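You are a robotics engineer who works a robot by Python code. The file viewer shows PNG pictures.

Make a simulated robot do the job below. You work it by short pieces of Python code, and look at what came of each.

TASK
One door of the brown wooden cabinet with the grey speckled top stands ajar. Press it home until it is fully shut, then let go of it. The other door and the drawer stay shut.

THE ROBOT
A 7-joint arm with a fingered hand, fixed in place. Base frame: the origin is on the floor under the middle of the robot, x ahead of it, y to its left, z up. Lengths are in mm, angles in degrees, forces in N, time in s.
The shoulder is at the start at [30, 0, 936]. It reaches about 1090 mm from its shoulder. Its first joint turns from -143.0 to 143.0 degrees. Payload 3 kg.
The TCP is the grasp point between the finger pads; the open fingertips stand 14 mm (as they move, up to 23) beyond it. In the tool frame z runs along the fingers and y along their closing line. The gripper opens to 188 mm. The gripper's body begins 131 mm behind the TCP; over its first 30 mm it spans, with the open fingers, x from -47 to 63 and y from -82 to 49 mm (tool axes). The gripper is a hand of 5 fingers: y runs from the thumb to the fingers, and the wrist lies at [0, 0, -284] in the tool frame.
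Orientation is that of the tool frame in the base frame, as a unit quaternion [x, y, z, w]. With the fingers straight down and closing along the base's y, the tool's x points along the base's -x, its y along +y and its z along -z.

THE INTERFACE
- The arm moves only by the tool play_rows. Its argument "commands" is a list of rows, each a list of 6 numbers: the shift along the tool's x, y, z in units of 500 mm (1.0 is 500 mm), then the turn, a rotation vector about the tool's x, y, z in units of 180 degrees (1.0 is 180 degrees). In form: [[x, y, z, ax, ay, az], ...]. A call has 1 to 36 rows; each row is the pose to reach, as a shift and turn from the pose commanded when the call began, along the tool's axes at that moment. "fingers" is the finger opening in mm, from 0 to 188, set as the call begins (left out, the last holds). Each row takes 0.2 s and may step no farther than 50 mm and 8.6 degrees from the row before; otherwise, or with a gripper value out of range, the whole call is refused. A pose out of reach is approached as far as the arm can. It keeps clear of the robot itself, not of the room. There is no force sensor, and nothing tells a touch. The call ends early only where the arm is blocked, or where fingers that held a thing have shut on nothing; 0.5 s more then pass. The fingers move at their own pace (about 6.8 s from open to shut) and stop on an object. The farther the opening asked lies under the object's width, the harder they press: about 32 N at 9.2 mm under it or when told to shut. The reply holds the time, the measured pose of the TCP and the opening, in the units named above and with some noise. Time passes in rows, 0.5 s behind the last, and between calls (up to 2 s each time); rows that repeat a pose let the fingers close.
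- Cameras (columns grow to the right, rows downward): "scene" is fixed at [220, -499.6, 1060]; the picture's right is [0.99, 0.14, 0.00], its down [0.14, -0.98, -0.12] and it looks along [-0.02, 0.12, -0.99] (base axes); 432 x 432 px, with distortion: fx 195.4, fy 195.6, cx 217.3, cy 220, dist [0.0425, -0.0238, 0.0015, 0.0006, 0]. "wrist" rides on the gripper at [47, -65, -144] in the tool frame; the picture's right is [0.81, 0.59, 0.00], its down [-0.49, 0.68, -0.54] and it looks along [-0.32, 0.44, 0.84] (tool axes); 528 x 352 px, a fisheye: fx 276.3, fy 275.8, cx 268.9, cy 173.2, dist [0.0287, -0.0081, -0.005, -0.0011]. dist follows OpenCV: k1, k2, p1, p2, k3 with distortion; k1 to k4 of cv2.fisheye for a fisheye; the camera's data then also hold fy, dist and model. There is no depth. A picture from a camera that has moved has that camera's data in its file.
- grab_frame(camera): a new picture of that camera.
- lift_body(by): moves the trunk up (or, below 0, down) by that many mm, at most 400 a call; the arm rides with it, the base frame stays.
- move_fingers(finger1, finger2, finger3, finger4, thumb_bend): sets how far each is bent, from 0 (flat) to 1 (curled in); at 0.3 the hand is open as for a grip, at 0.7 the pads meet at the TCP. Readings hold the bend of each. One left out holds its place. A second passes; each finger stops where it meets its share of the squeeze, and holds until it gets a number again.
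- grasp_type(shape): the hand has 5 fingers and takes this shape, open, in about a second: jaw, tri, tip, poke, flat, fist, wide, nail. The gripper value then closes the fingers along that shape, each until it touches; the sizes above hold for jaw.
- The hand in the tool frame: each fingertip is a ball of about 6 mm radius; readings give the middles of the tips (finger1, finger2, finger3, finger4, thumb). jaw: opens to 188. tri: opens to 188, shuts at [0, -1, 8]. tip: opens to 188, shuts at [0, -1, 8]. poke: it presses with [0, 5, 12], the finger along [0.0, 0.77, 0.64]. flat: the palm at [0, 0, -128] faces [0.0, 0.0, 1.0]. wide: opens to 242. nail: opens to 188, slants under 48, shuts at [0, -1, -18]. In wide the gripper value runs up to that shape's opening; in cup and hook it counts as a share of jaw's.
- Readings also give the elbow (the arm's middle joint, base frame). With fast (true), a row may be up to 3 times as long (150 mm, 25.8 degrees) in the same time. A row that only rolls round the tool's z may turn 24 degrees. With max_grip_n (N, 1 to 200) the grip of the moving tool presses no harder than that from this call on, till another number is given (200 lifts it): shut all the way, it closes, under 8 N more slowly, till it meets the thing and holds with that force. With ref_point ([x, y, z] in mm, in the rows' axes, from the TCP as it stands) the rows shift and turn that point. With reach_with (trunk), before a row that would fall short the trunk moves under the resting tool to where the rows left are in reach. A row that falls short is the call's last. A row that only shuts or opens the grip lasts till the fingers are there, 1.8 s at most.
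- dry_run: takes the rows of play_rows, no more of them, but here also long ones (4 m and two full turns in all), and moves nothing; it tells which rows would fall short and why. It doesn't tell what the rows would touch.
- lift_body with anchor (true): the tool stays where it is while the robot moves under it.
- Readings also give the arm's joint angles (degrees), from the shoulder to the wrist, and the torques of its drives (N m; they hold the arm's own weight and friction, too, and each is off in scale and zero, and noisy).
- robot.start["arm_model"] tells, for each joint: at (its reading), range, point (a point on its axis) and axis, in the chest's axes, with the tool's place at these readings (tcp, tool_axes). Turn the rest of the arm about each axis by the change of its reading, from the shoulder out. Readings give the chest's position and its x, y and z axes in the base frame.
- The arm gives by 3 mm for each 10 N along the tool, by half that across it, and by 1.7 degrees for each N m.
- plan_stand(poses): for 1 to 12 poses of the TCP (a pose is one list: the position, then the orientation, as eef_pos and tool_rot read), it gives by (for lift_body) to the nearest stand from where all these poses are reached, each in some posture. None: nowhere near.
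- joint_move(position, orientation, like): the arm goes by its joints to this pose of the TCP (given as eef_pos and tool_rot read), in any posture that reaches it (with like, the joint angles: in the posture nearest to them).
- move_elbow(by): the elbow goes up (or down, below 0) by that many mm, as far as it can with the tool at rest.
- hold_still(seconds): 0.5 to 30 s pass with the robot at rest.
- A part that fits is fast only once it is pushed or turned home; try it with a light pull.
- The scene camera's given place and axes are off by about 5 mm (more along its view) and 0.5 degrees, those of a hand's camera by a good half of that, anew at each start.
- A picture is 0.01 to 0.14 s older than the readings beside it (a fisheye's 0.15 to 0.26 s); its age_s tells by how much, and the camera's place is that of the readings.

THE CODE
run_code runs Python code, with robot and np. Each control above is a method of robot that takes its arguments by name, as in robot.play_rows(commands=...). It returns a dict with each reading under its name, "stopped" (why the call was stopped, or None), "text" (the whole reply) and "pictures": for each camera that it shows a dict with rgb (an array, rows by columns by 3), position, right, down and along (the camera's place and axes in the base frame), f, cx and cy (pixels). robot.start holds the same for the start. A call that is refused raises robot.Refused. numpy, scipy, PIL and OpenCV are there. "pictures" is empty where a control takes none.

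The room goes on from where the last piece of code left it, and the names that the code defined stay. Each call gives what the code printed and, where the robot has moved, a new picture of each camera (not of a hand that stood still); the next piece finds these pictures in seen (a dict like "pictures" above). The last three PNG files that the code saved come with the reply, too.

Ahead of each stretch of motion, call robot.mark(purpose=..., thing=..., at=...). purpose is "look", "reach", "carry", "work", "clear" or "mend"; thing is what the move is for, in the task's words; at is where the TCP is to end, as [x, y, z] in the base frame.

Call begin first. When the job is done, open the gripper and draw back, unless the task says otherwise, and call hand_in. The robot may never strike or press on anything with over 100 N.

Request:
begin()

```text
The code runs in /workdir/runs/start0.
clock: 0.0
eef_pos: [-5.8, -385.2, 673.7]
tool_rot: [0.0, 1.0, 0.0, 0.0]
grip_width: 188.0
shape: jaw
bend: [0.3, 0.3, 0.3, 0.3, 0.3]
fingertips: [[95.2, -31.3, 7.3], [59.3, 80.6, 8.1], [-59.1, 81.2, 7.8], [-94.1, -31.0, 8.1], [-0.3, -99.5, 7.2]]
joint angles: [102.5, 16.4, -14.5, 29.1, 60.9, 7.1, 131.2]
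joint torques: [-0.55, -11.06, 0.78, -1.06, -0.01, 0.05, -0.03]
elbow: [43.0, -341.1, 1190.3]
trunk travel left (down, up): [-44.0, 446.0]
chest position: [-0.1, 1.0, 1020.6]
chest axes: [[1.0, -0.0002, 0.0], [0.0002, 1.0, 0.0], [0.0, 0.0, 1.0]]
at 0 s; pictures: scene, wrist
```

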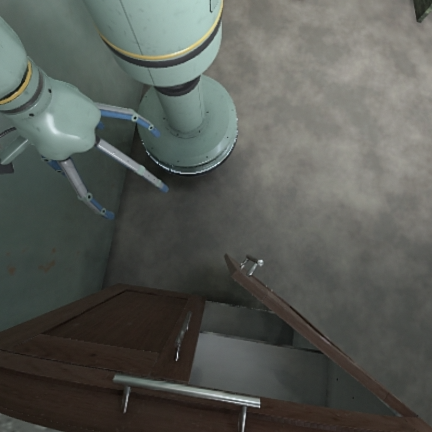

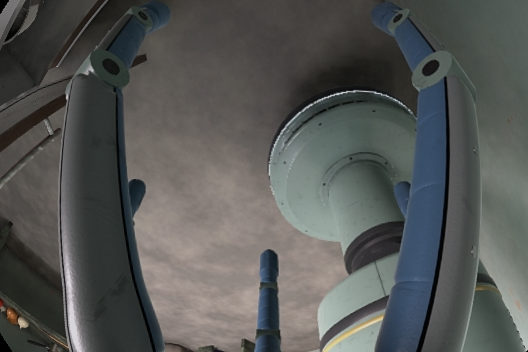

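```python
from PIL import Image
import pprint
s=robot.start
for k,v in s.items():
    if k not in('pictures','text'): 
        print(k); pprint.pprint(v)
for c,p in s['pictures'].items():
    print(c,{k:v for k,v in p.items() if k!='rgb'})
    im=Image.fromarray(p['rgb'])
    a=np.array(im).astype(float)/255
    a=(a**0.65*255).astype(np.uint8)
    im=Image.fromarray(a)
    im.resize((im.width*3,im.height*3),Image.LANCZOS).save(c+'0.png')
```

```text
stopped
None
clock
0.0
eef_pos
[-5.8, -385.2, 673.7]
tool_rot
[0.0, 1.0, 0.0, 0.0]
grip_width
188.0
shape
'jaw'
bend
[0.3, 0.3, 0.3, 0.3, 0.3]
fingertips
[[95.2, -31.3, 7.3],
 [59.3, 80.6, 8.1],
 [-59.1, 81.2, 7.8],
 [-94.1, -31.0, 8.1],
 [-0.3, -99.5, 7.2]]
joint angles
[102.5, 16.4, -14.5, 29.1, 60.9, 7.1, 131.2]
joint torques
[-0.55, -11.06, 0.78, -1.06, -0.01, 0.05, -0.03]
elbow
[43.0, -341.1, 1190.3]
trunk travel left (down, up)
[-44.0, 446.0]
chest position
[-0.1, 1.0, 1020.6]
chest axes
[[1.0, -0.0002, 0.0], [0.0002, 1.0, 0.0], [0.0, 0.0, 1.0]]
arm_model
{'at': [102.51, 16.42, -14.5, 29.07, 60.86, 7.06, 131.18],
 'axis': [[0.0, 0.0, -1.0],
          [2.9288, -0.6496, 0.0],
          [-0.2826, -1.2743, -1.5154],
          [3.7338, 0.6766, -1.2653],
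          [-0.2727, -0.2382, -0.9321],
          [1.9742, -2.2589, -0.0003],
          [-0.0006, -0.0004, -1.0]],
 'point': [[30.0, 0.0, -85.0],
           [19.2, -48.8, 109.1],
           [14.4, -140.3, 186.9],
           [43.4, -342.2, 164.5],
           [26.9, -356.6, 108.0],
           [-5.3, -384.7, -63.4],
           [-5.4, -384.7, -123.4]],
 'range': [[-141.0, 141.0],
           [-24.0, 37.0],
           [-36.0, 36.0],
           [-17.0, 37.0],
           [-164.0, 164.0],
           [-39.0, 39.0],
           [-172.0, 172.0]],
 'slides': [False, False, False, False, False, False, False],
 'tcp': [-5.5, -384.8, -347.3],
 'tool_axes': [[-1.0, 0.0005, 0.0006],
               [0.0005, 1.0, -0.0004],
               [-0.0006, -0.0004, -1.0]]}
scene {'position': array([ 220. , -499.6, 1060. ]), 'right': array([0.9898, 0.1424, 0.    ]), 'down': array([ 0.1413, -0.9827, -0.1199]), 'along': array([-0.0171,  0.1187, -0.9928]), 'f': 195.4, 'cx': 217.3, 'cy': 220.0, 'fy': 195.6, 'dist': array([ 0.0425, -0.0238,  0.0015,  0.0006,  0.    ]), 'model': 'radial', 'age_s': 0.093}
wrist {'position': array([ -52.8, -448.9,  818.4]), 'right': array([-8.082e-01,  5.890e-01, -6.000e-04]), 'down': array([0.4935, 0.6777, 0.5451]), 'along': array([ 0.3215,  0.4403, -0.8384]), 'f': 276.3, 'cx': 268.9, 'cy': 173.2, 'fy': 275.8, 'dist': array([ 0.0287, -0.0081, -0.005 , -0.0011]), 'model': 'fisheye', 'age_s': 0.169}
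at 0 s; pictures: scene0.png, wrist0.png
```

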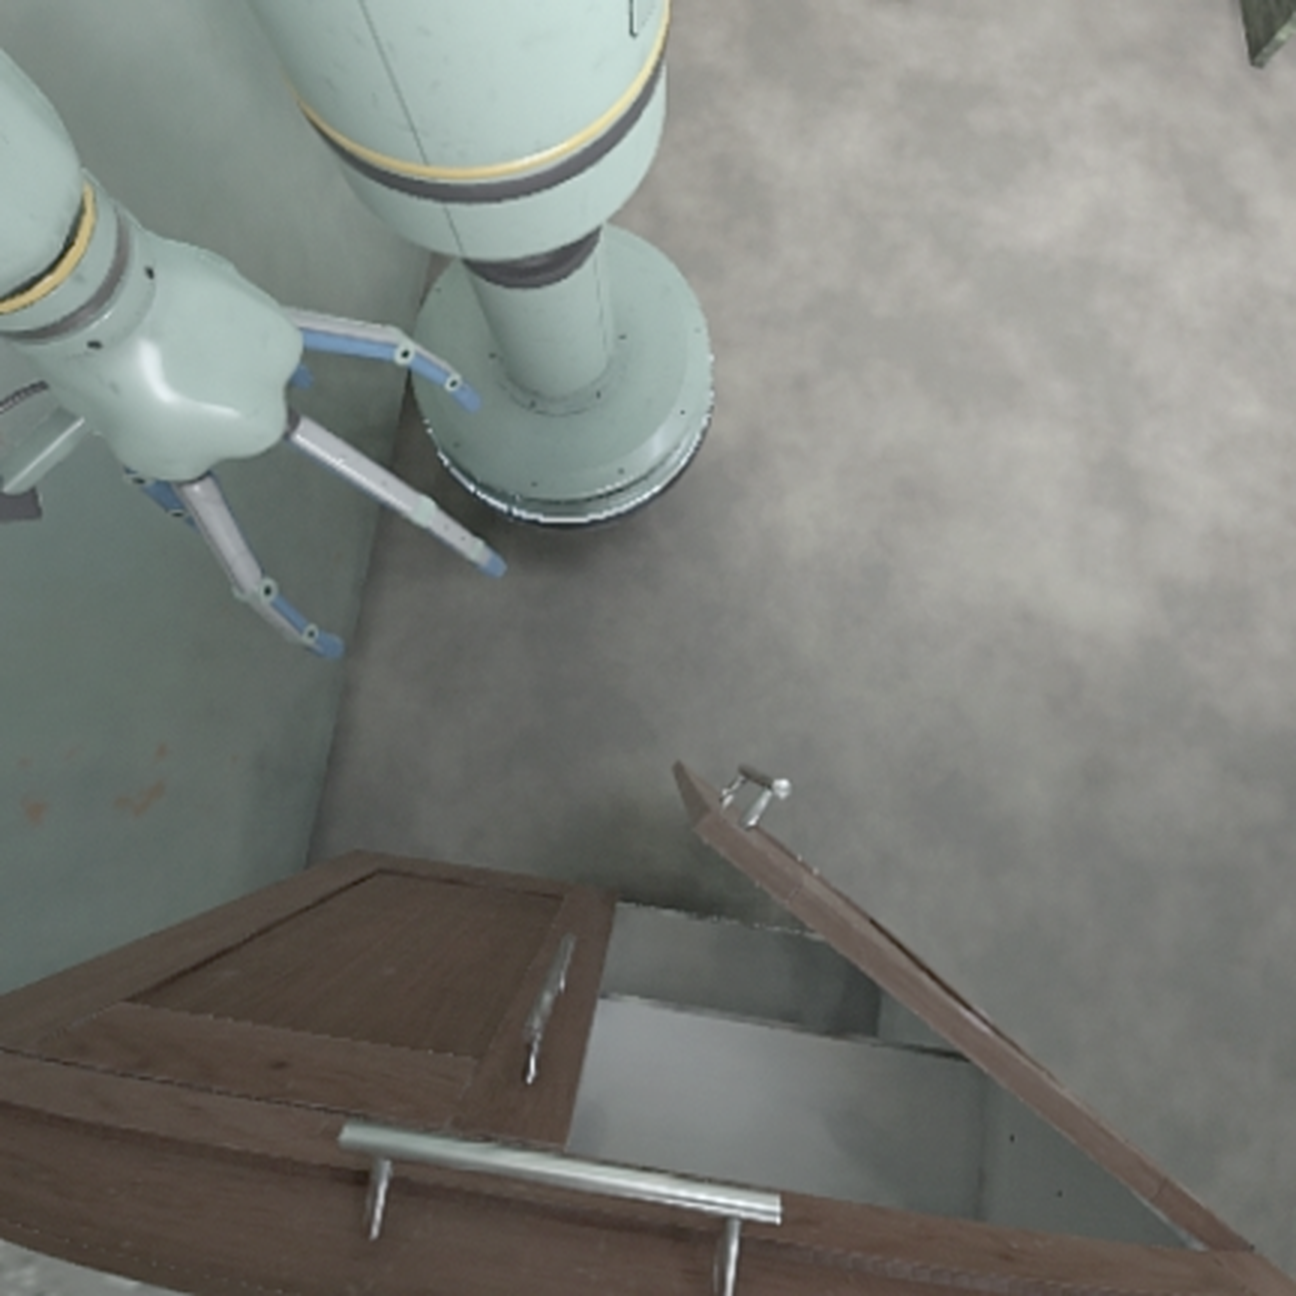

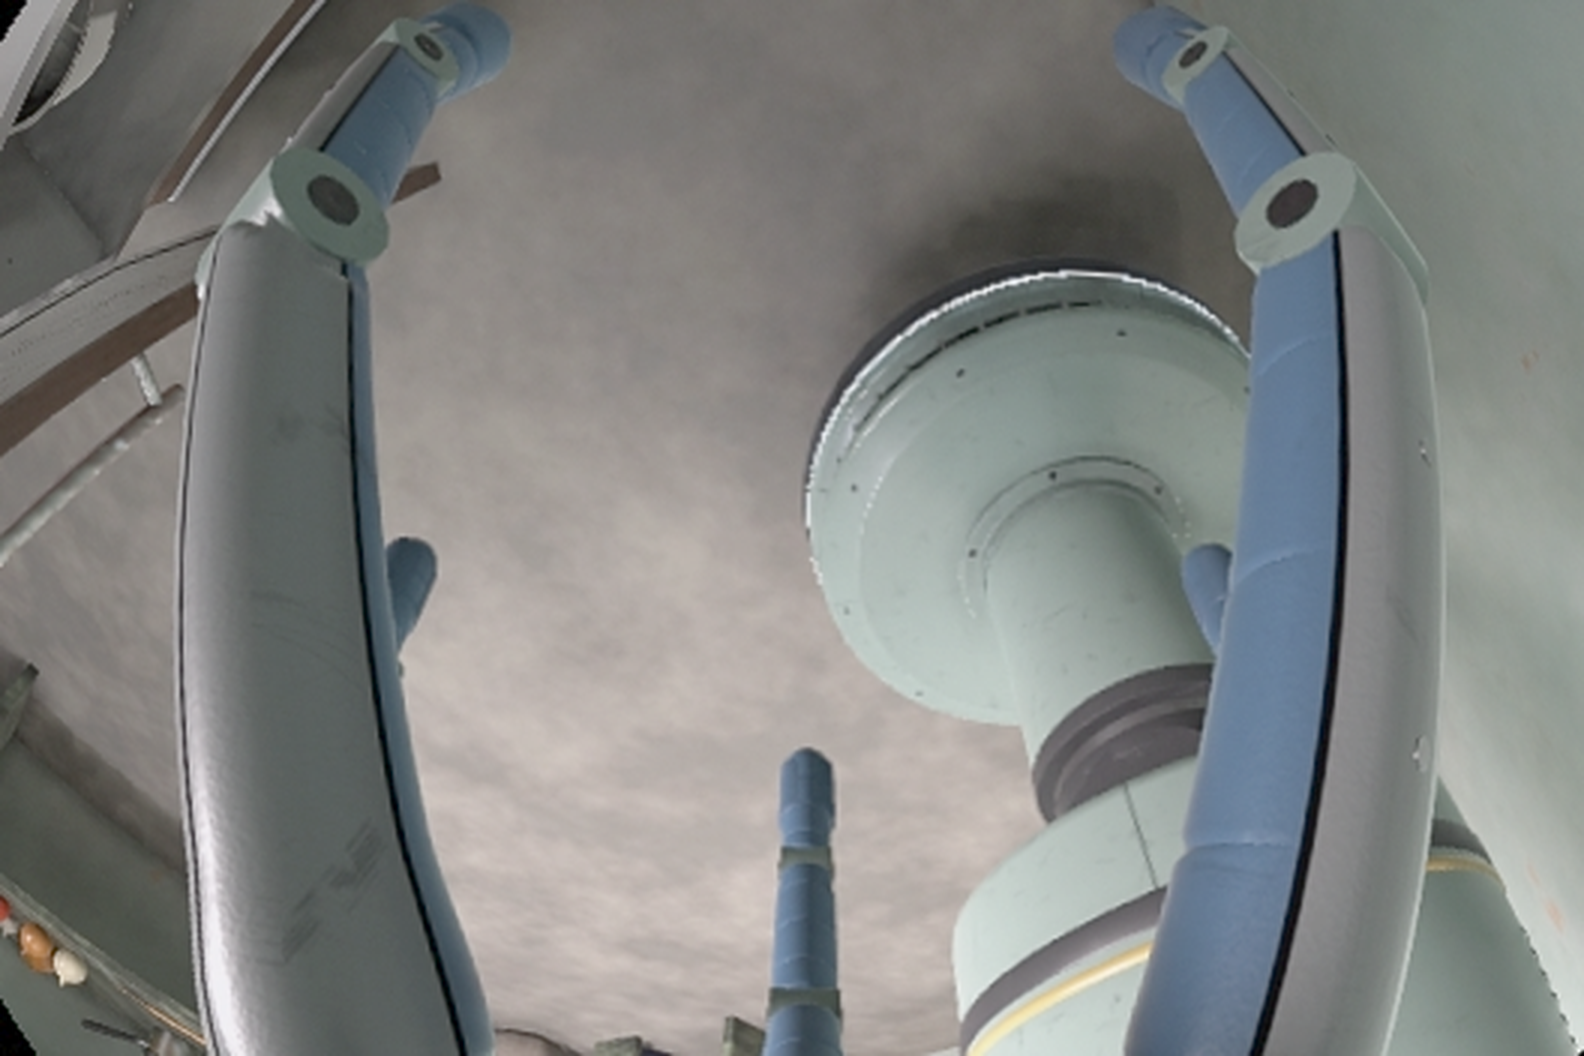

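```python
import cv2
from scipy.spatial.transform import Rotation as R
def avg(cam,n=8):
    fs=[]
    for i in range(n):
        r=robot.grab_frame(camera=cam); p=r['pictures'][cam]; fs.append(p['rgb'].astype(float))
    p=dict(p); p['rgb']=np.mean(fs,0); return p
S0=avg('scene'); W0=avg('wrist')
def K(p): return np.array([[p['f'],0,p['cx']],[0,p['fy'],p['cy']],[0,0,1.]])
def ray(p,u,v):
    pt=np.array([[[u,v]]],float)
    if p['model']=='fisheye': x,y=cv2.fisheye.undistortPoints(pt,K(p),np.array(p['dist']))[0,0]
    else: x,y=cv2.undistortPointsIter(pt,K(p),np.array(p['dist']),None,None,(3,100,1e-9))[0,0]
    d=x*p['right']+y*p['down']+p['along']; return d/np.linalg.norm(d)
def proj(p,X):
    X=np.atleast_2d(np.array(X,float))-p['position']
    C=np.stack([X@p['right'],X@p['down'],X@p['along']],1)
    if p['model']=='fisheye':
        r=np.hypot(C[:,0],C[:,1]); th=np.arctan2(r,C[:,2]); k=p['dist']
        td=th*(1+k[0]*th**2+k[1]*th**4+k[2]*th**6+k[3]*th**8)
        return np.stack([p['cx']+p['f']*td*C[:,0]/r,p['cy']+p['fy']*td*C[:,1]/r],1)
    return cv2.projectPoints(C,np.zeros(3),np.zeros(3),K(p),np.array(p['dist']))[0][:,0]
def onz(p,u,v,z):
    d=ray(p,u,v); return p['position']+d*(z-p['position'][2])/d[2]
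def ony(p,u,v,y):
    d=ray(p,u,v); return p['position']+d*(y-p['position'][1])/d[1]
from PIL import ImageDraw
def crop(p,box,sc,name,g=0.6,pts=None,grid=10):
    a=(np.clip(np.array(p['rgb'],float)/255,0,1)**g*255).astype(np.uint8)
    im=Image.fromarray(a).crop(box); im=im.resize((im.width*sc,im.height*sc),Image.BICUBIC)
    d=ImageDraw.Draw(im)
    for u in range((box[0]//grid+1)*grid,box[2],grid):
        x=(u-box[0]+.5)*sc; d.line([x,0,x,8],fill='yellow'); d.text((x+2,8),str(u),fill='yellow')
    for v in range((box[1]//grid+1)*grid,box[3],grid):
        y=(v-box[1]+.5)*sc; d.line([0,y,8,y],fill='yellow'); d.text((10,y-5),str(v),fill='yellow')
    if pts is not None:
        for u,v in pts:
            x=(u-box[0]+.5)*sc;y=(v-box[1]+.5)*sc; d.ellipse([x-1.5,y-1.5,x+1.5,y+1.5],fill='red')
    im.save(name)
crop(S0,(170,240,310,400),8,'a.png')
crop(S0,(290,320,432,432),8,'b.png')
crop(W0,(0,0,170,200),6,'c.png')
```

```text
at 0 s; pictures: a.png, b.png, c.png
```

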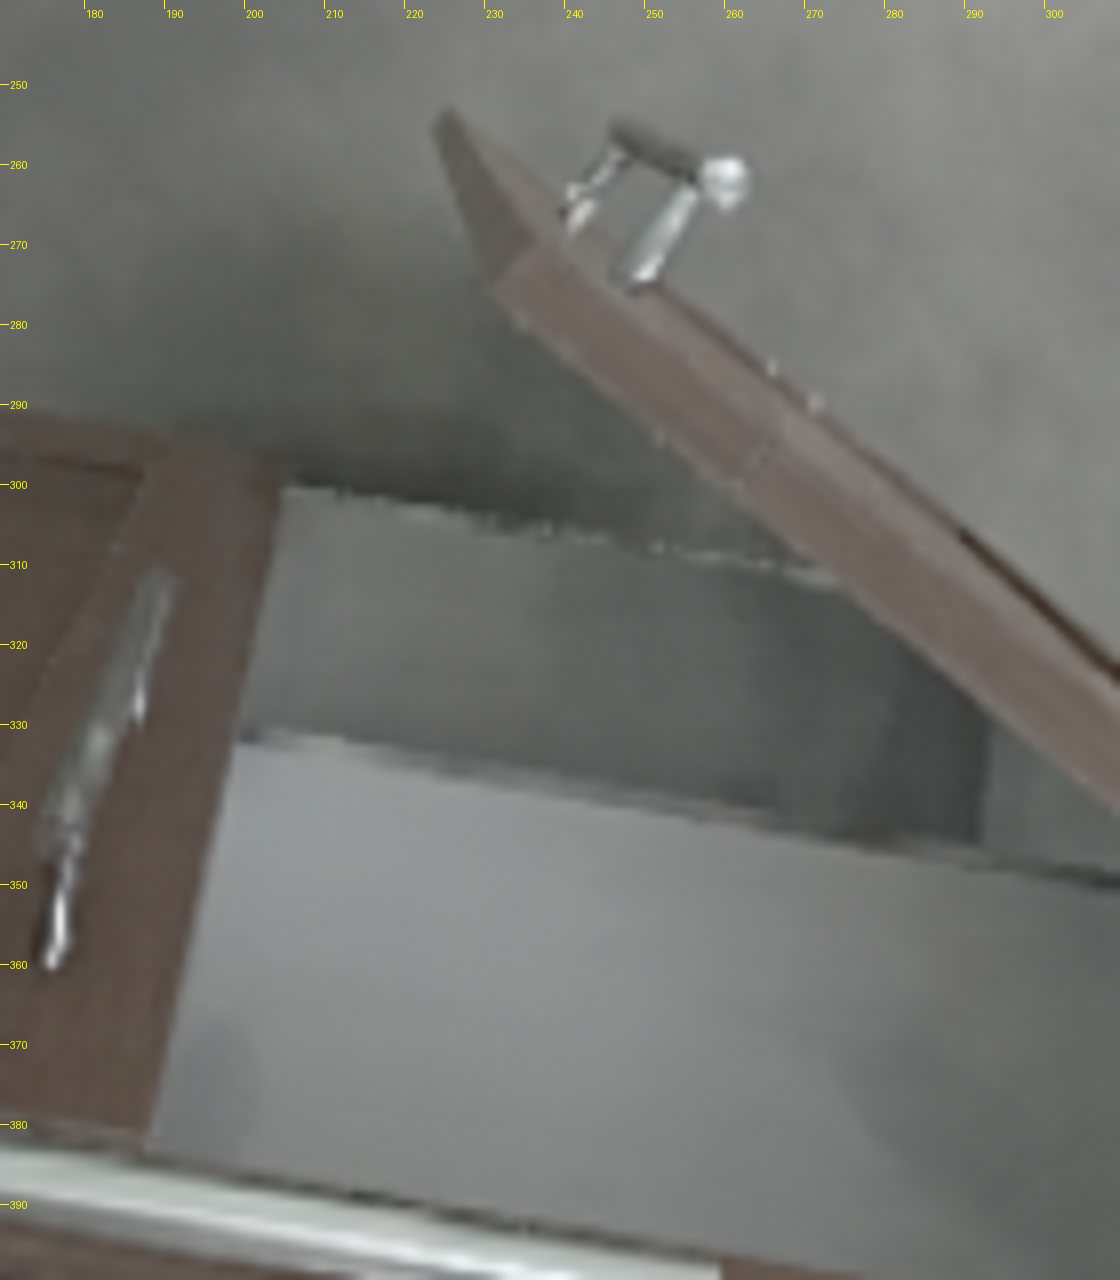

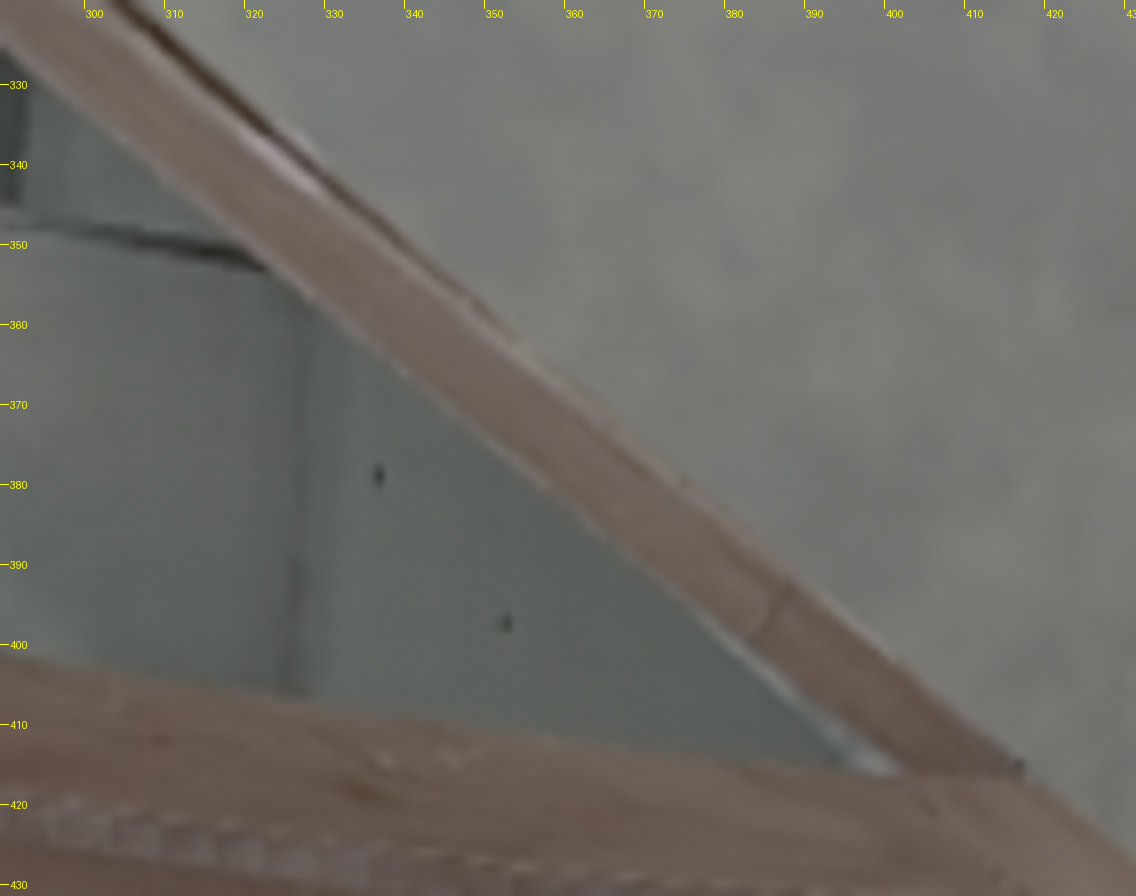

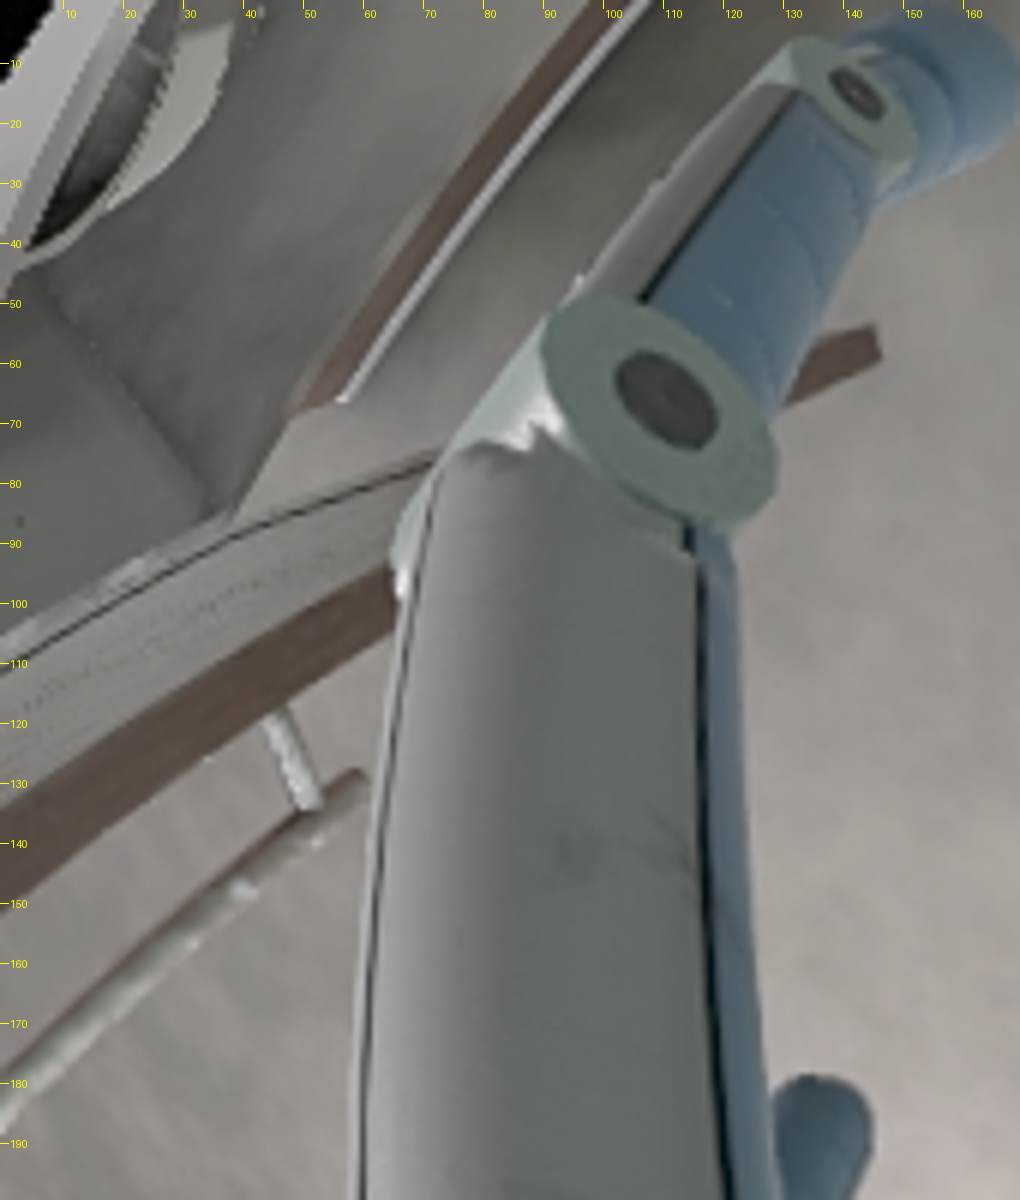

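```python
def tri(*obs):
    A=np.zeros((3,3));b=np.zeros(3)
    for p,u,v in obs:
        d=ray(p,u,v);M=np.eye(3)-np.outer(d,d);A+=M;b+=M@p['position']
    X=np.linalg.solve(A,b)
    return X.round(1),[np.round(proj(p,X)[0]-[u,v],1) for p,u,v in obs]
print('bottom outer',tri((S0,225.9,252.6),(W0,146.3,58.5)))
print('bottom inner',tri((S0,223.5,255.5),(W0,145,53.5)))
print('handle bottom',tri((S0,247,256),(W0,60.5,130.5)))
print('handle low post root',tri((S0,240.5,268),(W0,45,118)))
for name,uv in dict(top_outer=(236.3,270),top_inner=(230.7,276),hinge_outer=(417,415.5),stile=(267,293.5),stile2=(388,392),htop=(260,262),shut_top=(188,382),).items():
    print(name,[onz(S0,*uv,z).round(0) for z in (620,660,700,740)])
for name,uv in dict(shut_bot_r=(205.5,296.5),shut_bot_l=(119,283),floor=(205,300.3),floor2=(272,311)).items():
    print(name,[onz(S0,*uv,z).round(0) for z in (0,60,100,140)])
for uv in [(0,151),(60,107),(0,134),(60,96),(146.3,58.5),(145,53.5)]:
    d=ray(W0,*uv); print(uv,d, d[1]/d[0])
crop(S0,(0,270,220,432),6,'a.png')
crop(S0,(100,360,300,432),6,'b.png')
```

```text
bottom outer (array([ 262.3, -546.8,  129.2]), [array([-1.1,  2.4]), array([2. , 4.1])])
bottom inner (array([ 253.3, -559.8,  133.6]), [array([-1. ,  2.1]), array([1.8, 3.6])])
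handle bottom (array([ 310.5, -529.8,  470.7]), [array([-0.9,  2.3]), array([2.3, 3.5])])
handle low post root (array([ 293.5, -561.6,  493.4]), [array([-0.6,  1.4]), array([1.4, 2.1])])
top_outer [array([ 269., -550.,  620.]), array([ 265., -546.,  660.]), array([ 260., -541.,  700.]), array([ 256., -536.,  740.])]
top_inner [array([ 259., -565.,  620.]), array([ 255., -559.,  660.]), array([ 252., -553.,  700.]), array([ 248., -547.,  740.])]
hinge_outer [array([ 673., -786.,  620.]), array([ 632., -760.,  660.]), array([ 590., -734.,  700.]), array([ 549., -708.,  740.])]
stile [array([ 341., -589.,  620.]), array([ 330., -581.,  660.]), array([ 319., -573.,  700.]), array([ 308., -565.,  740.])]
stile2 [array([ 604., -744.,  620.]), array([ 569., -722.,  660.]), array([ 534., -699.,  700.]), array([ 499., -677.,  740.])]
htop [array([ 319., -526.,  620.]), array([ 310., -523.,  660.]), array([ 301., -521.,  700.]), array([ 292., -519.,  740.])]
shut_top [array([ 200., -782.,  620.]), array([ 202., -756.,  660.]), array([ 204., -731.,  700.]), array([ 206., -705.,  740.])]
shut_bot_r [array([ 198., -776.,    0.]), array([ 199., -761.,   60.]), array([ 200., -750.,  100.]), array([ 201., -740.,  140.])]
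shut_bot_l [array([-257., -771.,    0.]), array([-230., -756.,   60.]), array([-212., -746.,  100.]), array([-194., -735.,  140.])]
floor [array([ 198., -795.,    0.]), array([ 199., -778.,   60.]), array([ 200., -767.,  100.]), array([ 201., -756.,  140.])]
floor2 [array([ 545., -796.,    0.]), array([ 527., -779.,   60.]), array([ 514., -768.,  100.]), array([ 502., -757.,  140.])]
(0, 151) [ 0.8112286  -0.27572621 -0.51563865] -0.3398871966543491
(60, 107) [ 0.66586894 -0.22846663 -0.71022641] -0.3431105114625347
(0, 134) [ 0.78242992 -0.31201605 -0.53893359] -0.3987782681274397
(60, 96) [ 0.64394168 -0.2543587  -0.72155441] -0.3950026945944185
(146.3, 58.5) [ 0.40780446 -0.14356182 -0.90171255] -0.35203593196004834
(145, 53.5) [ 0.39964876 -0.15963362 -0.90266161] -0.3994347848663952
at 0 s; pictures: a.png, b.png
```

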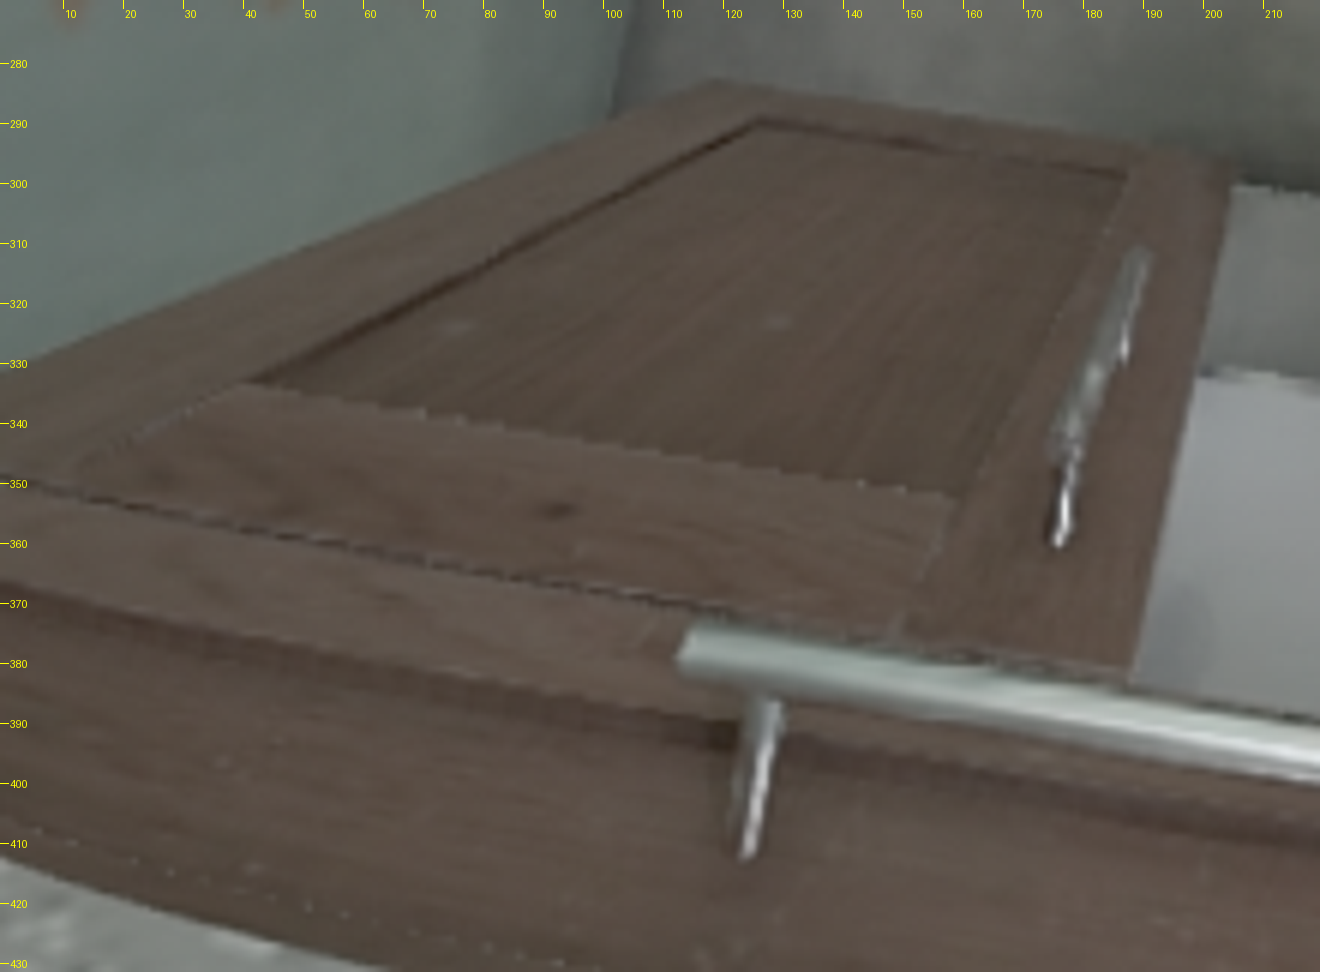

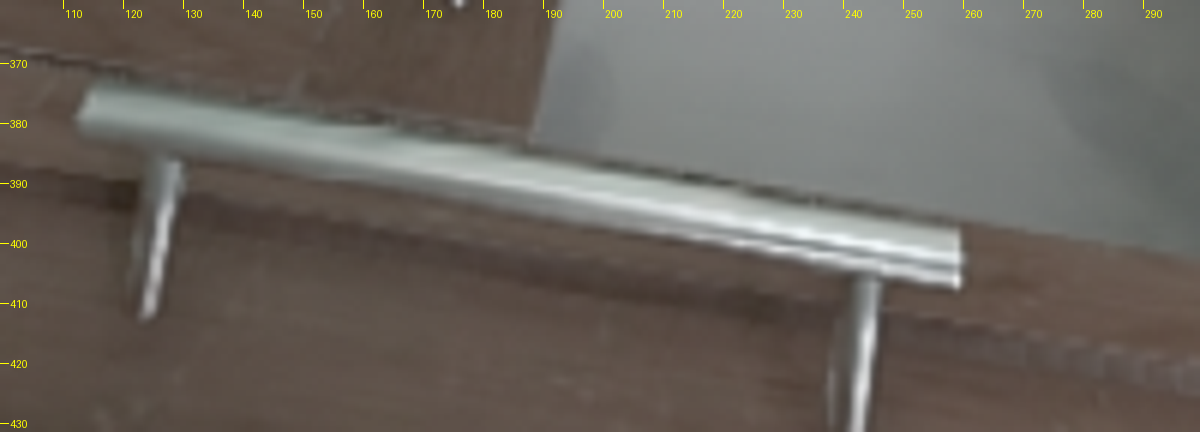

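```python
def tips(r):
    return np.array(r['eef_pos'])+R.from_quat(r['tool_rot']).apply(np.array(r['fingertips']))
T=tips(robot.start); print(T)
print(proj(S0,T)); print(proj(W0,T))
print({k:v for k,v in W0.items() if k!='rgb'})
th=np.linspace(0,2*np.pi,60)
crop(S0,(80,90,250,240),7,'a.png',pts=list(proj(S0,T))+list(proj(S0,[[0,0,z] for z in range(0,900,100)])))
crop(W0,(0,0,528,352),3,'b.png',pts=list(proj(W0,T))+list(proj(W0,[[0,0,z] for z in range(0,900,100)])),grid=20)
```

```text
[[-101.  -416.5  666.4]
 [ -65.1 -304.6  665.6]
 [  53.3 -304.   665.9]
 [  88.3 -416.2  665.6]
 [  -5.5 -484.7  666.5]]
[[ 67.90983137 181.13380402]
 [ 97.18472652 132.86611326]
 [152.59370635 140.45128518]
 [159.77175116 194.12936835]
 [107.21105826 220.42802752]]
[[376.90320095  16.14459045]
 [399.08469786 184.72927764]
 [268.52757262 253.43759041]
 [139.23026096 184.82278318]
 [159.19235849  18.39370339]]
{'position': array([ -52.8, -448.9,  818.4]), 'right': array([-8.082e-01,  5.890e-01, -6.000e-04]), 'down': array([0.4935, 0.6777, 0.5451]), 'along': array([ 0.3215,  0.4403, -0.8384]), 'f': 276.3, 'cx': 268.9, 'cy': 173.2, 'fy': 275.8, 'dist': array([ 0.0287, -0.0081, -0.005 , -0.0011]), 'model': 'fisheye', 'age_s': 0.169}
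at 0 s; pictures: a.png, b.png
```

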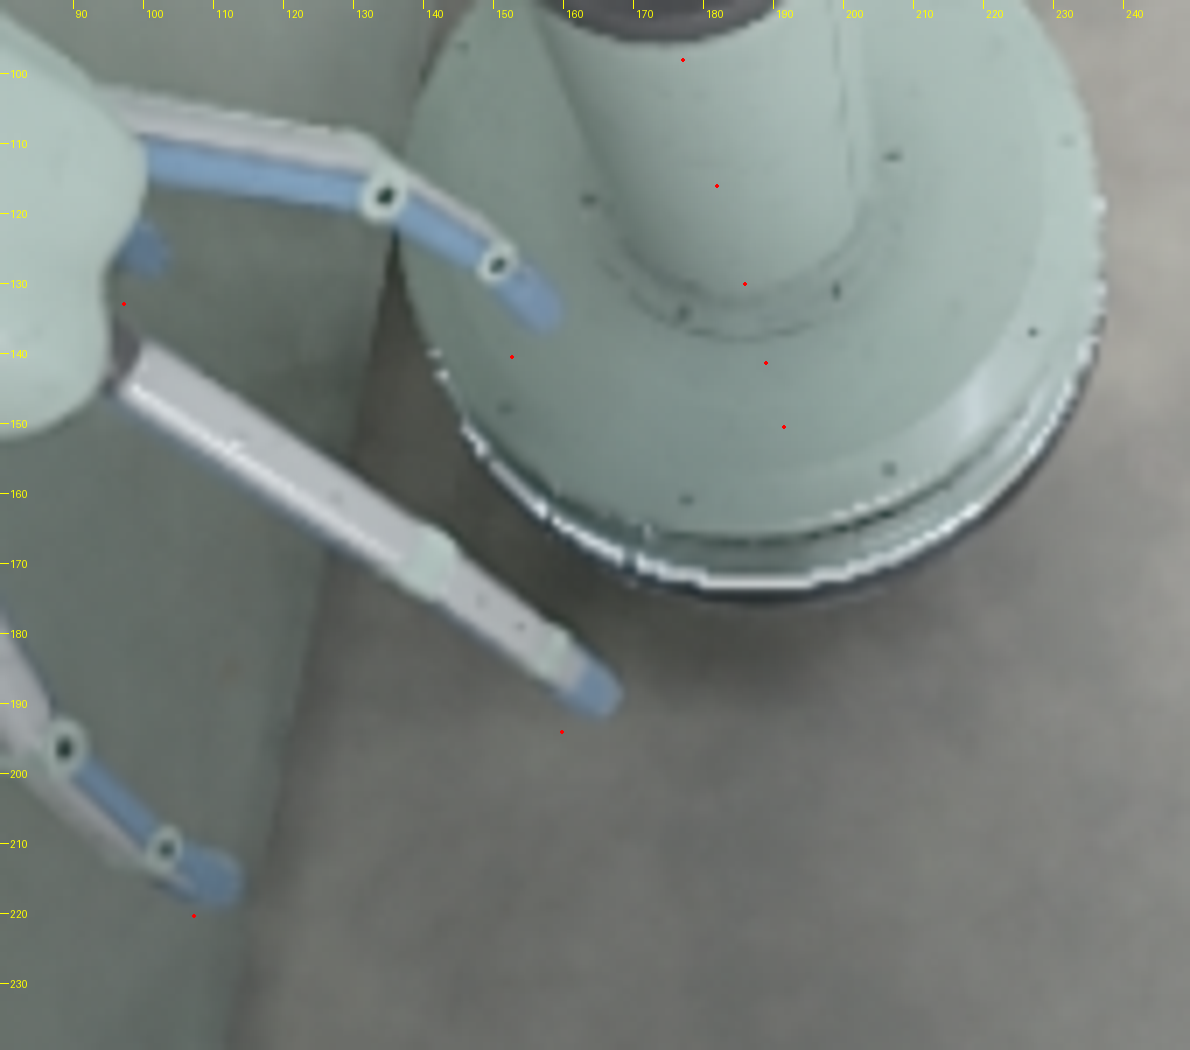

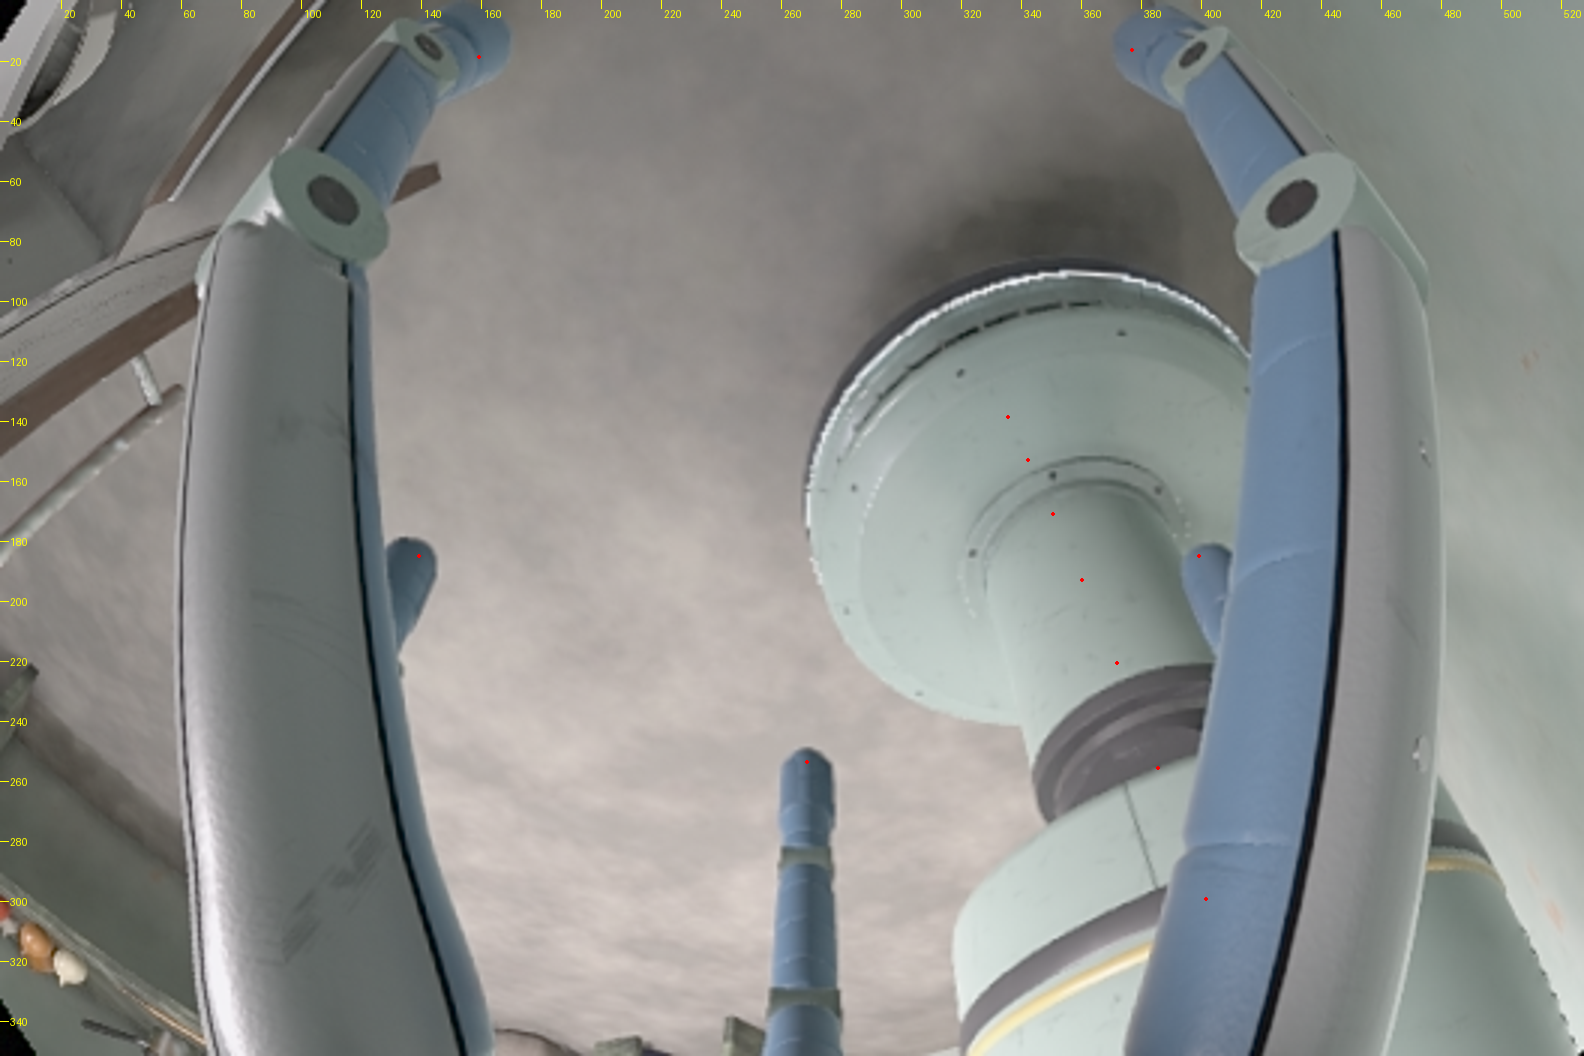

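```python
from scipy.optimize import least_squares
def adj(p,d):
    q=dict(p); r=R.from_rotvec(np.radians(d[3:6]))
    q['position']=p['position']+d[:3]
    for k in('right','down','along'): q[k]=r.apply(p[k])
    return q
s_in=[(163.7,118),(177.2,134.2),(199,131),(207,111.8)]
s_out=[(151.9,147.7),(177.6,160.8),(206.5,156.5),(227,136.8),(232,109.5)]
w_in=[(385.5,162.7),(350.3,158),(323.7,183.8)]
w_out=[(373.4,110.4),(319.7,123.8),(284.2,162.2),(281.7,203),(305.8,230.8)]
for a,b in list(zip(s_in,w_in))+list(zip(s_out,w_out)):
    X,e=tri((S0,*a),(W0,*b)); print(X,np.hypot(*X[:2]).round(1),np.degrees(np.arctan2(X[1],X[0])).round(1),e)
names='ri zi pi ro zo po xc yf yaw w zt zb ang t'.split()
x0=np.r_[np.zeros(12),100,250,-160,200,200,-135,203,-745,0,407,680,110,30,19]
def model(x):
    ri,zi,pi,ro,zo,po,xc,yf,yaw,w,zt,zb,ang,t=x[12:26]
    Ry=R.from_euler('z',yaw,degrees=True)
    def cab(a,b,z): return np.array([xc,yf,0])+Ry.apply([a,b,z])
    def door(s,n,z,ang=ang):  # s from hinge, n out of the front face
        v=R.from_euler('z',-ang,degrees=True).apply([-s,n,0]); return cab(w+1.5+v[0],v[1],z)
    return cab,door
def res(x,verbose=False):
    S=adj(S0,x[:6]);W=adj(W0,x[6:12])
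    ri,zi,pi,ro,zo,po,xc,yf,yaw,w,zt,zb,ang,t=x[12:26]
    cab,door=model(x)
    r=[x[:3]/[5,5,8],x[3:6]/.5,x[6:9]/3,x[9:12]/.35]
    def o(p,X,uv,s=.6):
        e=(proj(p,X)[0]-uv); r.append(e/s)
        if verbose: print(uv,e.round(1))
    for X,uv in zip(T[1:],[(100.5,126),(156.8,133.8),(165,188.7),(110.5,215.3)]): o(S,X,uv,.8)
    ring=lambda r_,z,a:[r_*np.cos(np.radians(a)),r_*np.sin(np.radians(a)),z]
    for i,uv in enumerate(s_in): o(S,ring(ri,zi,pi+60*i),uv)
    for i,uv in enumerate(w_in): o(W,ring(ri,zi,pi+60*i),uv)
    for i,uv in enumerate(s_out): o(S,ring(ro,zo,po+36*i),uv)
    for i,uv in enumerate(w_out): o(W,ring(ro,zo,po+36*i),uv)
    o(S,door(w,0,zb),(225.9,252.6));o(W,door(w,0,zb),(146.3,58.5))
    o(S,door(w,-t,zb),(223.5,255.5));o(W,door(w,-t,zb),(145,53.5))
    o(S,door(w,0,zt),(236.3,270));o(S,door(w,-t,zt),(230.7,276))
    o(S,door(0,0,zt),(417,415.5),2)
    o(S,cab(-1.5,0,zt),(188,382));o(S,cab(-1.5,0,zb),(205.5,296.5));o(S,cab(-1.5-w,0,zb),(119,283))
    for uv,n in [((0,151),0),((60,107),0),((0,134),-t),((60,96),-t)]:
        d=ray(W,*uv); v=door(w,n,0)-W['position']; nn=np.array([-v[1],v[0],0]); nn/=np.linalg.norm(nn)
        r.append([d@nn*276/1.0])
        if verbose: print(uv,round(d@nn*276,1))
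    return np.concatenate(r)
f=least_squares(res,x0,loss='soft_l1'); X=f.x
res(X,True)
sd=np.sqrt(np.diag(np.linalg.inv(f.jac.T@f.jac)))
print(X[:12].round(2)); print({n:(round(v,1),round(s_,1)) for n,v,s_ in zip(names,X[12:],sd[12:])})
```

```text
[-95.2  15.5 235.3] 96.5 170.8 [array([0.5, 1.3]), array([1.5, 1.3])]
[-21.9 -54.9 239.5] 59.1 -111.7 [array([0.4, 1.6]), array([1.9, 1.9])]
[ 71.7 -28.8 243.1] 77.3 -21.9 [array([0.3, 1.7]), array([1.9, 1.9])]
[-131.4 -122.3  215.4] 179.5 -137.1 [array([0.3, 1.7]), array([2. , 2.1])]
[  -3.6 -173.   230.6] 173.0 -91.2 [array([0.1, 1.8]), array([2.1, 2.6])]
[ 120.4 -138.9  238. ] 183.8 -49.1 [array([0.1, 2. ]), array([2.2, 2.6])]
[197.4 -37.7 240.4] 201.0 -10.8 [array([0.1, 2. ]), array([2.1, 2.2])]
[202.2  97.1 235.4] 224.3 25.7 [array([0.3, 1.9]), array([1.8, 1.7])]
(100.5, 126) [-0.1  0.4]
(156.8, 133.8) [-0.2  0.2]
(165, 188.7) [-0.9 -0.1]
(110.5, 215.3) [ 0.7 -0.2]
(163.7, 118) [ 0.1 -0.3]
(177.2, 134.2) [-0.  -0.1]
(199, 131) [-0.1 -0. ]
(207, 111.8) [ 0.1 -0.2]
(385.5, 162.7) [-0.2 -0.2]
(350.3, 158) [ 0.1 -0.1]
(323.7, 183.8) [-0.  0.]
(151.9, 147.7) [-0.2  0. ]
(177.6, 160.8) [-0.1  0. ]
(206.5, 156.5) [0.1 0.1]
(227, 136.8) [0.4 0. ]
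(232, 109.5) [-0.   0.2]
(373.4, 110.4) [-0.1  0.1]
(319.7, 123.8) [ 0.  -0.1]
(284.2, 162.2) [0.1 0. ]
(281.7, 203) [0.1 0.2]
(305.8, 230.8) [-0.1 -0.1]
(225.9, 252.6) [-0.4  0.5]
(146.3, 58.5) [0.1 0.6]
(223.5, 255.5) [-0.1  0.3]
(145, 53.5) [ 0.1 -0.1]
(236.3, 270) [-0.2 -0.5]
(230.7, 276) [0.3 0.1]
(417, 415.5) [-1.1  0.2]
(188, 382) [-0.   0.1]
(205.5, 296.5) [ 1.  -0.2]
(119, 283) [-0.2 -0.1]
(0, 151) 0.6
(60, 107) 0.1
(0, 134) -0.6
(60, 96) 0.4
[-7.35 -7.35 -6.42 -0.54  0.21  0.05  0.61  0.03 -1.77  0.08 -0.21  0.08]
{'ri': (np.float64(91.7), np.float64(0.9)), 'zi': (np.float64(279.3), np.float64(3.5)), 'pi': (np.float64(-163.2), np.float64(0.6)), 'ro': (np.float64(198.5), np.float64(1.0)), 'zo': (np.float64(268.2), np.float64(3.4)), 'po': (np.float64(-127.2), np.float64(0.3)), 'xc': (np.float64(196.4), np.float64(3.0)), 'yf': (np.float64(-750.0), np.float64(4.9)), 'yaw': (np.float64(-0.3), np.float64(0.3)), 'w': (np.float64(394.0), np.float64(6.2)), 'zt': (np.float64(682.8), np.float64(5.3)), 'zb': (np.float64(152.0), np.float64(9.2)), 'ang': (np.float64(30.2), np.float64(0.3)), 't': (np.float64(15.2), np.float64(1.1))}
at 0 s; pictures: none, as the robot has not moved
```

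```python
S=adj(S0,X[:6]);W=adj(W0,X[6:12]); cab,door=model(X)
hb,_=tri((S,247,256),(W,60.5,130.5)); print('handle bottom',hb,_)
print('handle top',[onz(S,260,262,z).round(0) for z in (620,640,660,680)])
print('drawer post root',ony(S,124,412,-756).round(0),'bar ends',ony(S,113,377,-716).round(0),ony(S,259,402,-716).round(0))
print('shut door handle root',ony(S,176,360,-750).round(0),'rail lower',ony(S,158,352.5,-750).round(0),ony(S,40,333,-749).round(0))
print('counter edge',[ony(S,20,421,y).round(0) for y in(-750,-730)])
print('hinge',door(0,0,683),'edge',door(394,0,683))
def ori(dep,yaw):  # dep: degrees below horizontal; yaw: like the door's angle
    return R.from_euler('z',-yaw,degrees=True)*R.from_euler('x',-(90-dep),degrees=True)*R.from_quat([0,1,0,0])
def rows(p0,r0,poses):
    return [list(r0.inv().apply(np.array(p)-p0)/500)+list((r0.inv()*r).as_rotvec()/np.pi) for p,r in poses]
SC,ZC,DEP=268,648,25
shut_tips=np.array([[6,-2,8],[4,5,8],[-4,5,8],[-6,-2,8],[0,-6,8.]])
def press_pose(ang,gap,door=door):
    r=ori(DEP,ang*2/3); c=door(SC,0,ZC,ang); n=door(SC,1,ZC,ang)-c
    tp=r.apply(shut_tips); i=np.argmin(tp@n)
    return c+n*(gap+6)-tp[4]+n*((tp[4]-tp[i])@n),r
p0=np.array(robot.start['eef_pos']); r0=R.from_quat(robot.start['tool_rot'])
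p3,r3=press_pose(30.2,30); print(p3)
n30=np.array([.503,.864,0])
B=[p0,p0+[190,-20,10],p3+[35,150,25],p3]
def bez(B,t): return (1-t)**3*B[0]+3*(1-t)**2*t*B[1]+3*(1-t)*t*t*B[2]+t**3*B[3]
tt=np.linspace(0,1,400); PP=np.array([bez(B,t) for t in tt]); L=np.r_[0,np.cumsum(np.linalg.norm(np.diff(PP,axis=0),axis=1))]
N=26; reach=[]
for i in range(1,N+1):
    u=i/N; u=u*u*(3-2*u); t=np.interp(u*L[-1],L,tt)
    reach.append((bez(B,t),r0*R.from_rotvec((r0.inv()*r3).as_rotvec()*u)))
obs=np.array([[hb[0],hb[1],z] for z in range(470,665,5)]+[door(s_,0,z) for s_ in range(0,395,6) for z in range(503,684,10)])
for i,(p,r) in enumerate(reach):
    op=max(0,1-(i+1)*.2/6.8); pts=[]
    for a in np.radians([-18,54,126,198,270]):
        prof=np.array([[42,-128],[45+45*op,-45],[25+75*op,-12],[6+94*op,8]])
        for k in range(3):
            for w_ in np.linspace(0,1,6):
                q=prof[k]*(1-w_)+prof[k+1]*w_; pts.append([q[0]*np.cos(a),q[0]*np.sin(a),q[1]])
    Q=p+r.apply(pts); print(i,p.round(0),(p+r.apply([0,0,-284])).round(0),np.linalg.norm(Q[:,None]-obs[None],axis=2).min().round(0))
print(robot.dry_run(commands=rows(p0,r0,reach+[press_pose(a,0) for a in (30,25,20,15,10,5,0,-3)]))['text'])
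pe,re=press_pose(0,0); print(pe,pe+re.apply([47,-65,-144]),pe+re.apply([0,0,-284]))
```

```text
handle bottom [ 300.4 -534.1  480. ] [array([ 0.1, -0.3]), array([-0.3, -0.4])]
handle top [array([ 308., -537.,  620.]), array([ 304., -535.,  640.]), array([ 299., -534.,  660.]), array([ 295., -533.,  680.])]
drawer post root [ 116. -756.  751.] bar ends [  92. -716.  748.] [ 300. -716.  750.]
shut door handle root [ 162. -750.  628.] rail lower [ 121. -750.  613.] [-134. -749.  611.]
counter edge [array([   9., -750.,  801.]), array([  26., -730.,  822.])]
hinge [ 591.88997105 -752.14966763  683.        ] edge [ 252.3689567  -552.24598879  683.        ]
[ 382.64356077 -575.88390898  645.94309937]
0 [  -4. -385.  674.] [  -3. -384.  958.] 217.0
1 [   2. -386.  674.] [   3. -381.  958.] 214.0
2 [  12. -387.  675.] [  14. -375.  958.] 208.0
3 [  25. -388.  675.] [  29. -368.  958.] 199.0
4 [  41. -390.  676.] [  47. -359.  958.] 188.0
5 [  60. -392.  676.] [  68. -349.  957.] 176.0
6 [  81. -395.  677.] [  92. -338.  955.] 163.0
7 [ 104. -397.  677.] [ 119. -327.  952.] 150.0
8 [ 128. -401.  677.] [ 147. -315.  947.] 136.0
9 [ 154. -404.  677.] [ 178. -303.  941.] 124.0
10 [ 181. -409.  677.] [ 209. -292.  934.] 111.0
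11 [ 208. -414.  676.] [ 241. -281.  925.] 96.0
12 [ 235. -421.  675.] [ 274. -273.  914.] 84.0
13 [ 262. -428.  674.] [ 306. -266.  902.] 75.0
14 [ 288. -437.  672.] [ 338. -262.  889.] 68.0
15 [ 313. -448.  670.] [ 368. -260.  875.] 59.0
16 [ 336. -461.  667.] [ 396. -262.  860.] 58.0
17 [ 355. -477.  664.] [ 421. -268.  845.] 57.0
18 [ 370. -494.  661.] [ 440. -277.  830.] 45.0
19 [ 380. -512.  657.] [ 455. -288.  815.] 41.0
20 [ 385. -530.  654.] [ 464. -300.  801.] 42.0
21 [ 386. -546.  651.] [ 468. -311.  789.] 43.0
22 [ 386. -558.  649.] [ 470. -321.  779.] 39.0
23 [ 384. -568.  647.] [ 471. -328.  772.] 32.0
24 [ 383. -574.  646.] [ 471. -333.  768.] 28.0
25 [ 383. -576.  646.] [ 471. -334.  766.] 27.0
every row is in reach
fingertips at the last pose, as now bent (base frame): [[229.0, -772.0, 671.0], [264.0, -724.0, 569.0], [382.0, -720.0, 569.0], [419.0, -766.0, 671.0], [325.0, -798.0, 733.0]]
[ 323.92641054 -734.91163408  645.94309937] [ 276.92641054 -631.87349976  765.71013522] [ 323.92641054 -477.52022257  765.96668571]
at 0 s; pictures: scene, wrist
```

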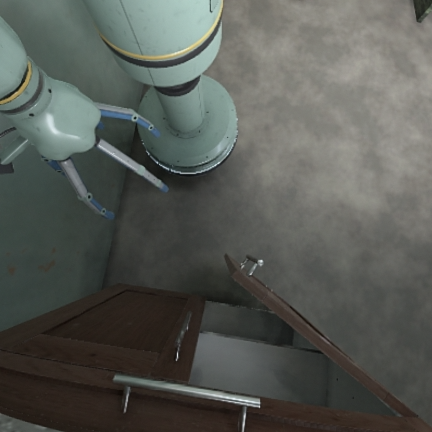

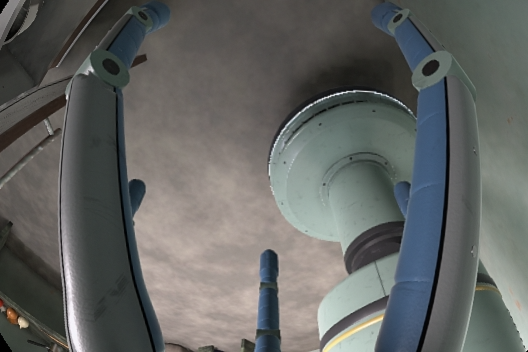

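```python
robot.mark(purpose="reach",thing="the ajar door of the brown wooden cabinet",at=[float(v) for v in p3.round(0)])
r1=robot.play_rows(commands=rows(p0,r0,reach),fingers=0)
print(r1['text'])
cmd=(p3,r3)
```

```text
clock: 5.7
eef_pos: [383.2, -576.1, 646.6]
tool_rot: [0.149, 0.831, -0.527, -0.096]
grip_width: 32.4
shape: jaw
bend: [0.63, 0.64, 0.63, 0.62, 0.63]
fingertips: [[22.6, -7.6, 8.7], [12.1, 16.3, 8.0], [-12.8, 18.0, 8.7], [-23.1, -7.2, 8.0], [-0.4, -22.9, 8.2]]
joint angles: [22.7, 36.1, 5.2, 7.5, 101.8, -20.5, 132.3]
joint torques: [-1.25, -14.8, 0.81, -3.07, -1.26, -0.62, -0.03]
elbow: [392.1, -203.1, 935.9]
joints allow a turn about the tool's z of: [40.0, -300.0]
trunk travel left (down, up): [-44.0, 446.0]
chest position: [-0.1, 1.0, 1020.9]
chest axes: [[1.0, 0.0, 0.0], [0.0, 1.0, 0.0], [0.0, 0.0, 1.0]]
at 6 s; pictures: scene, wrist
```

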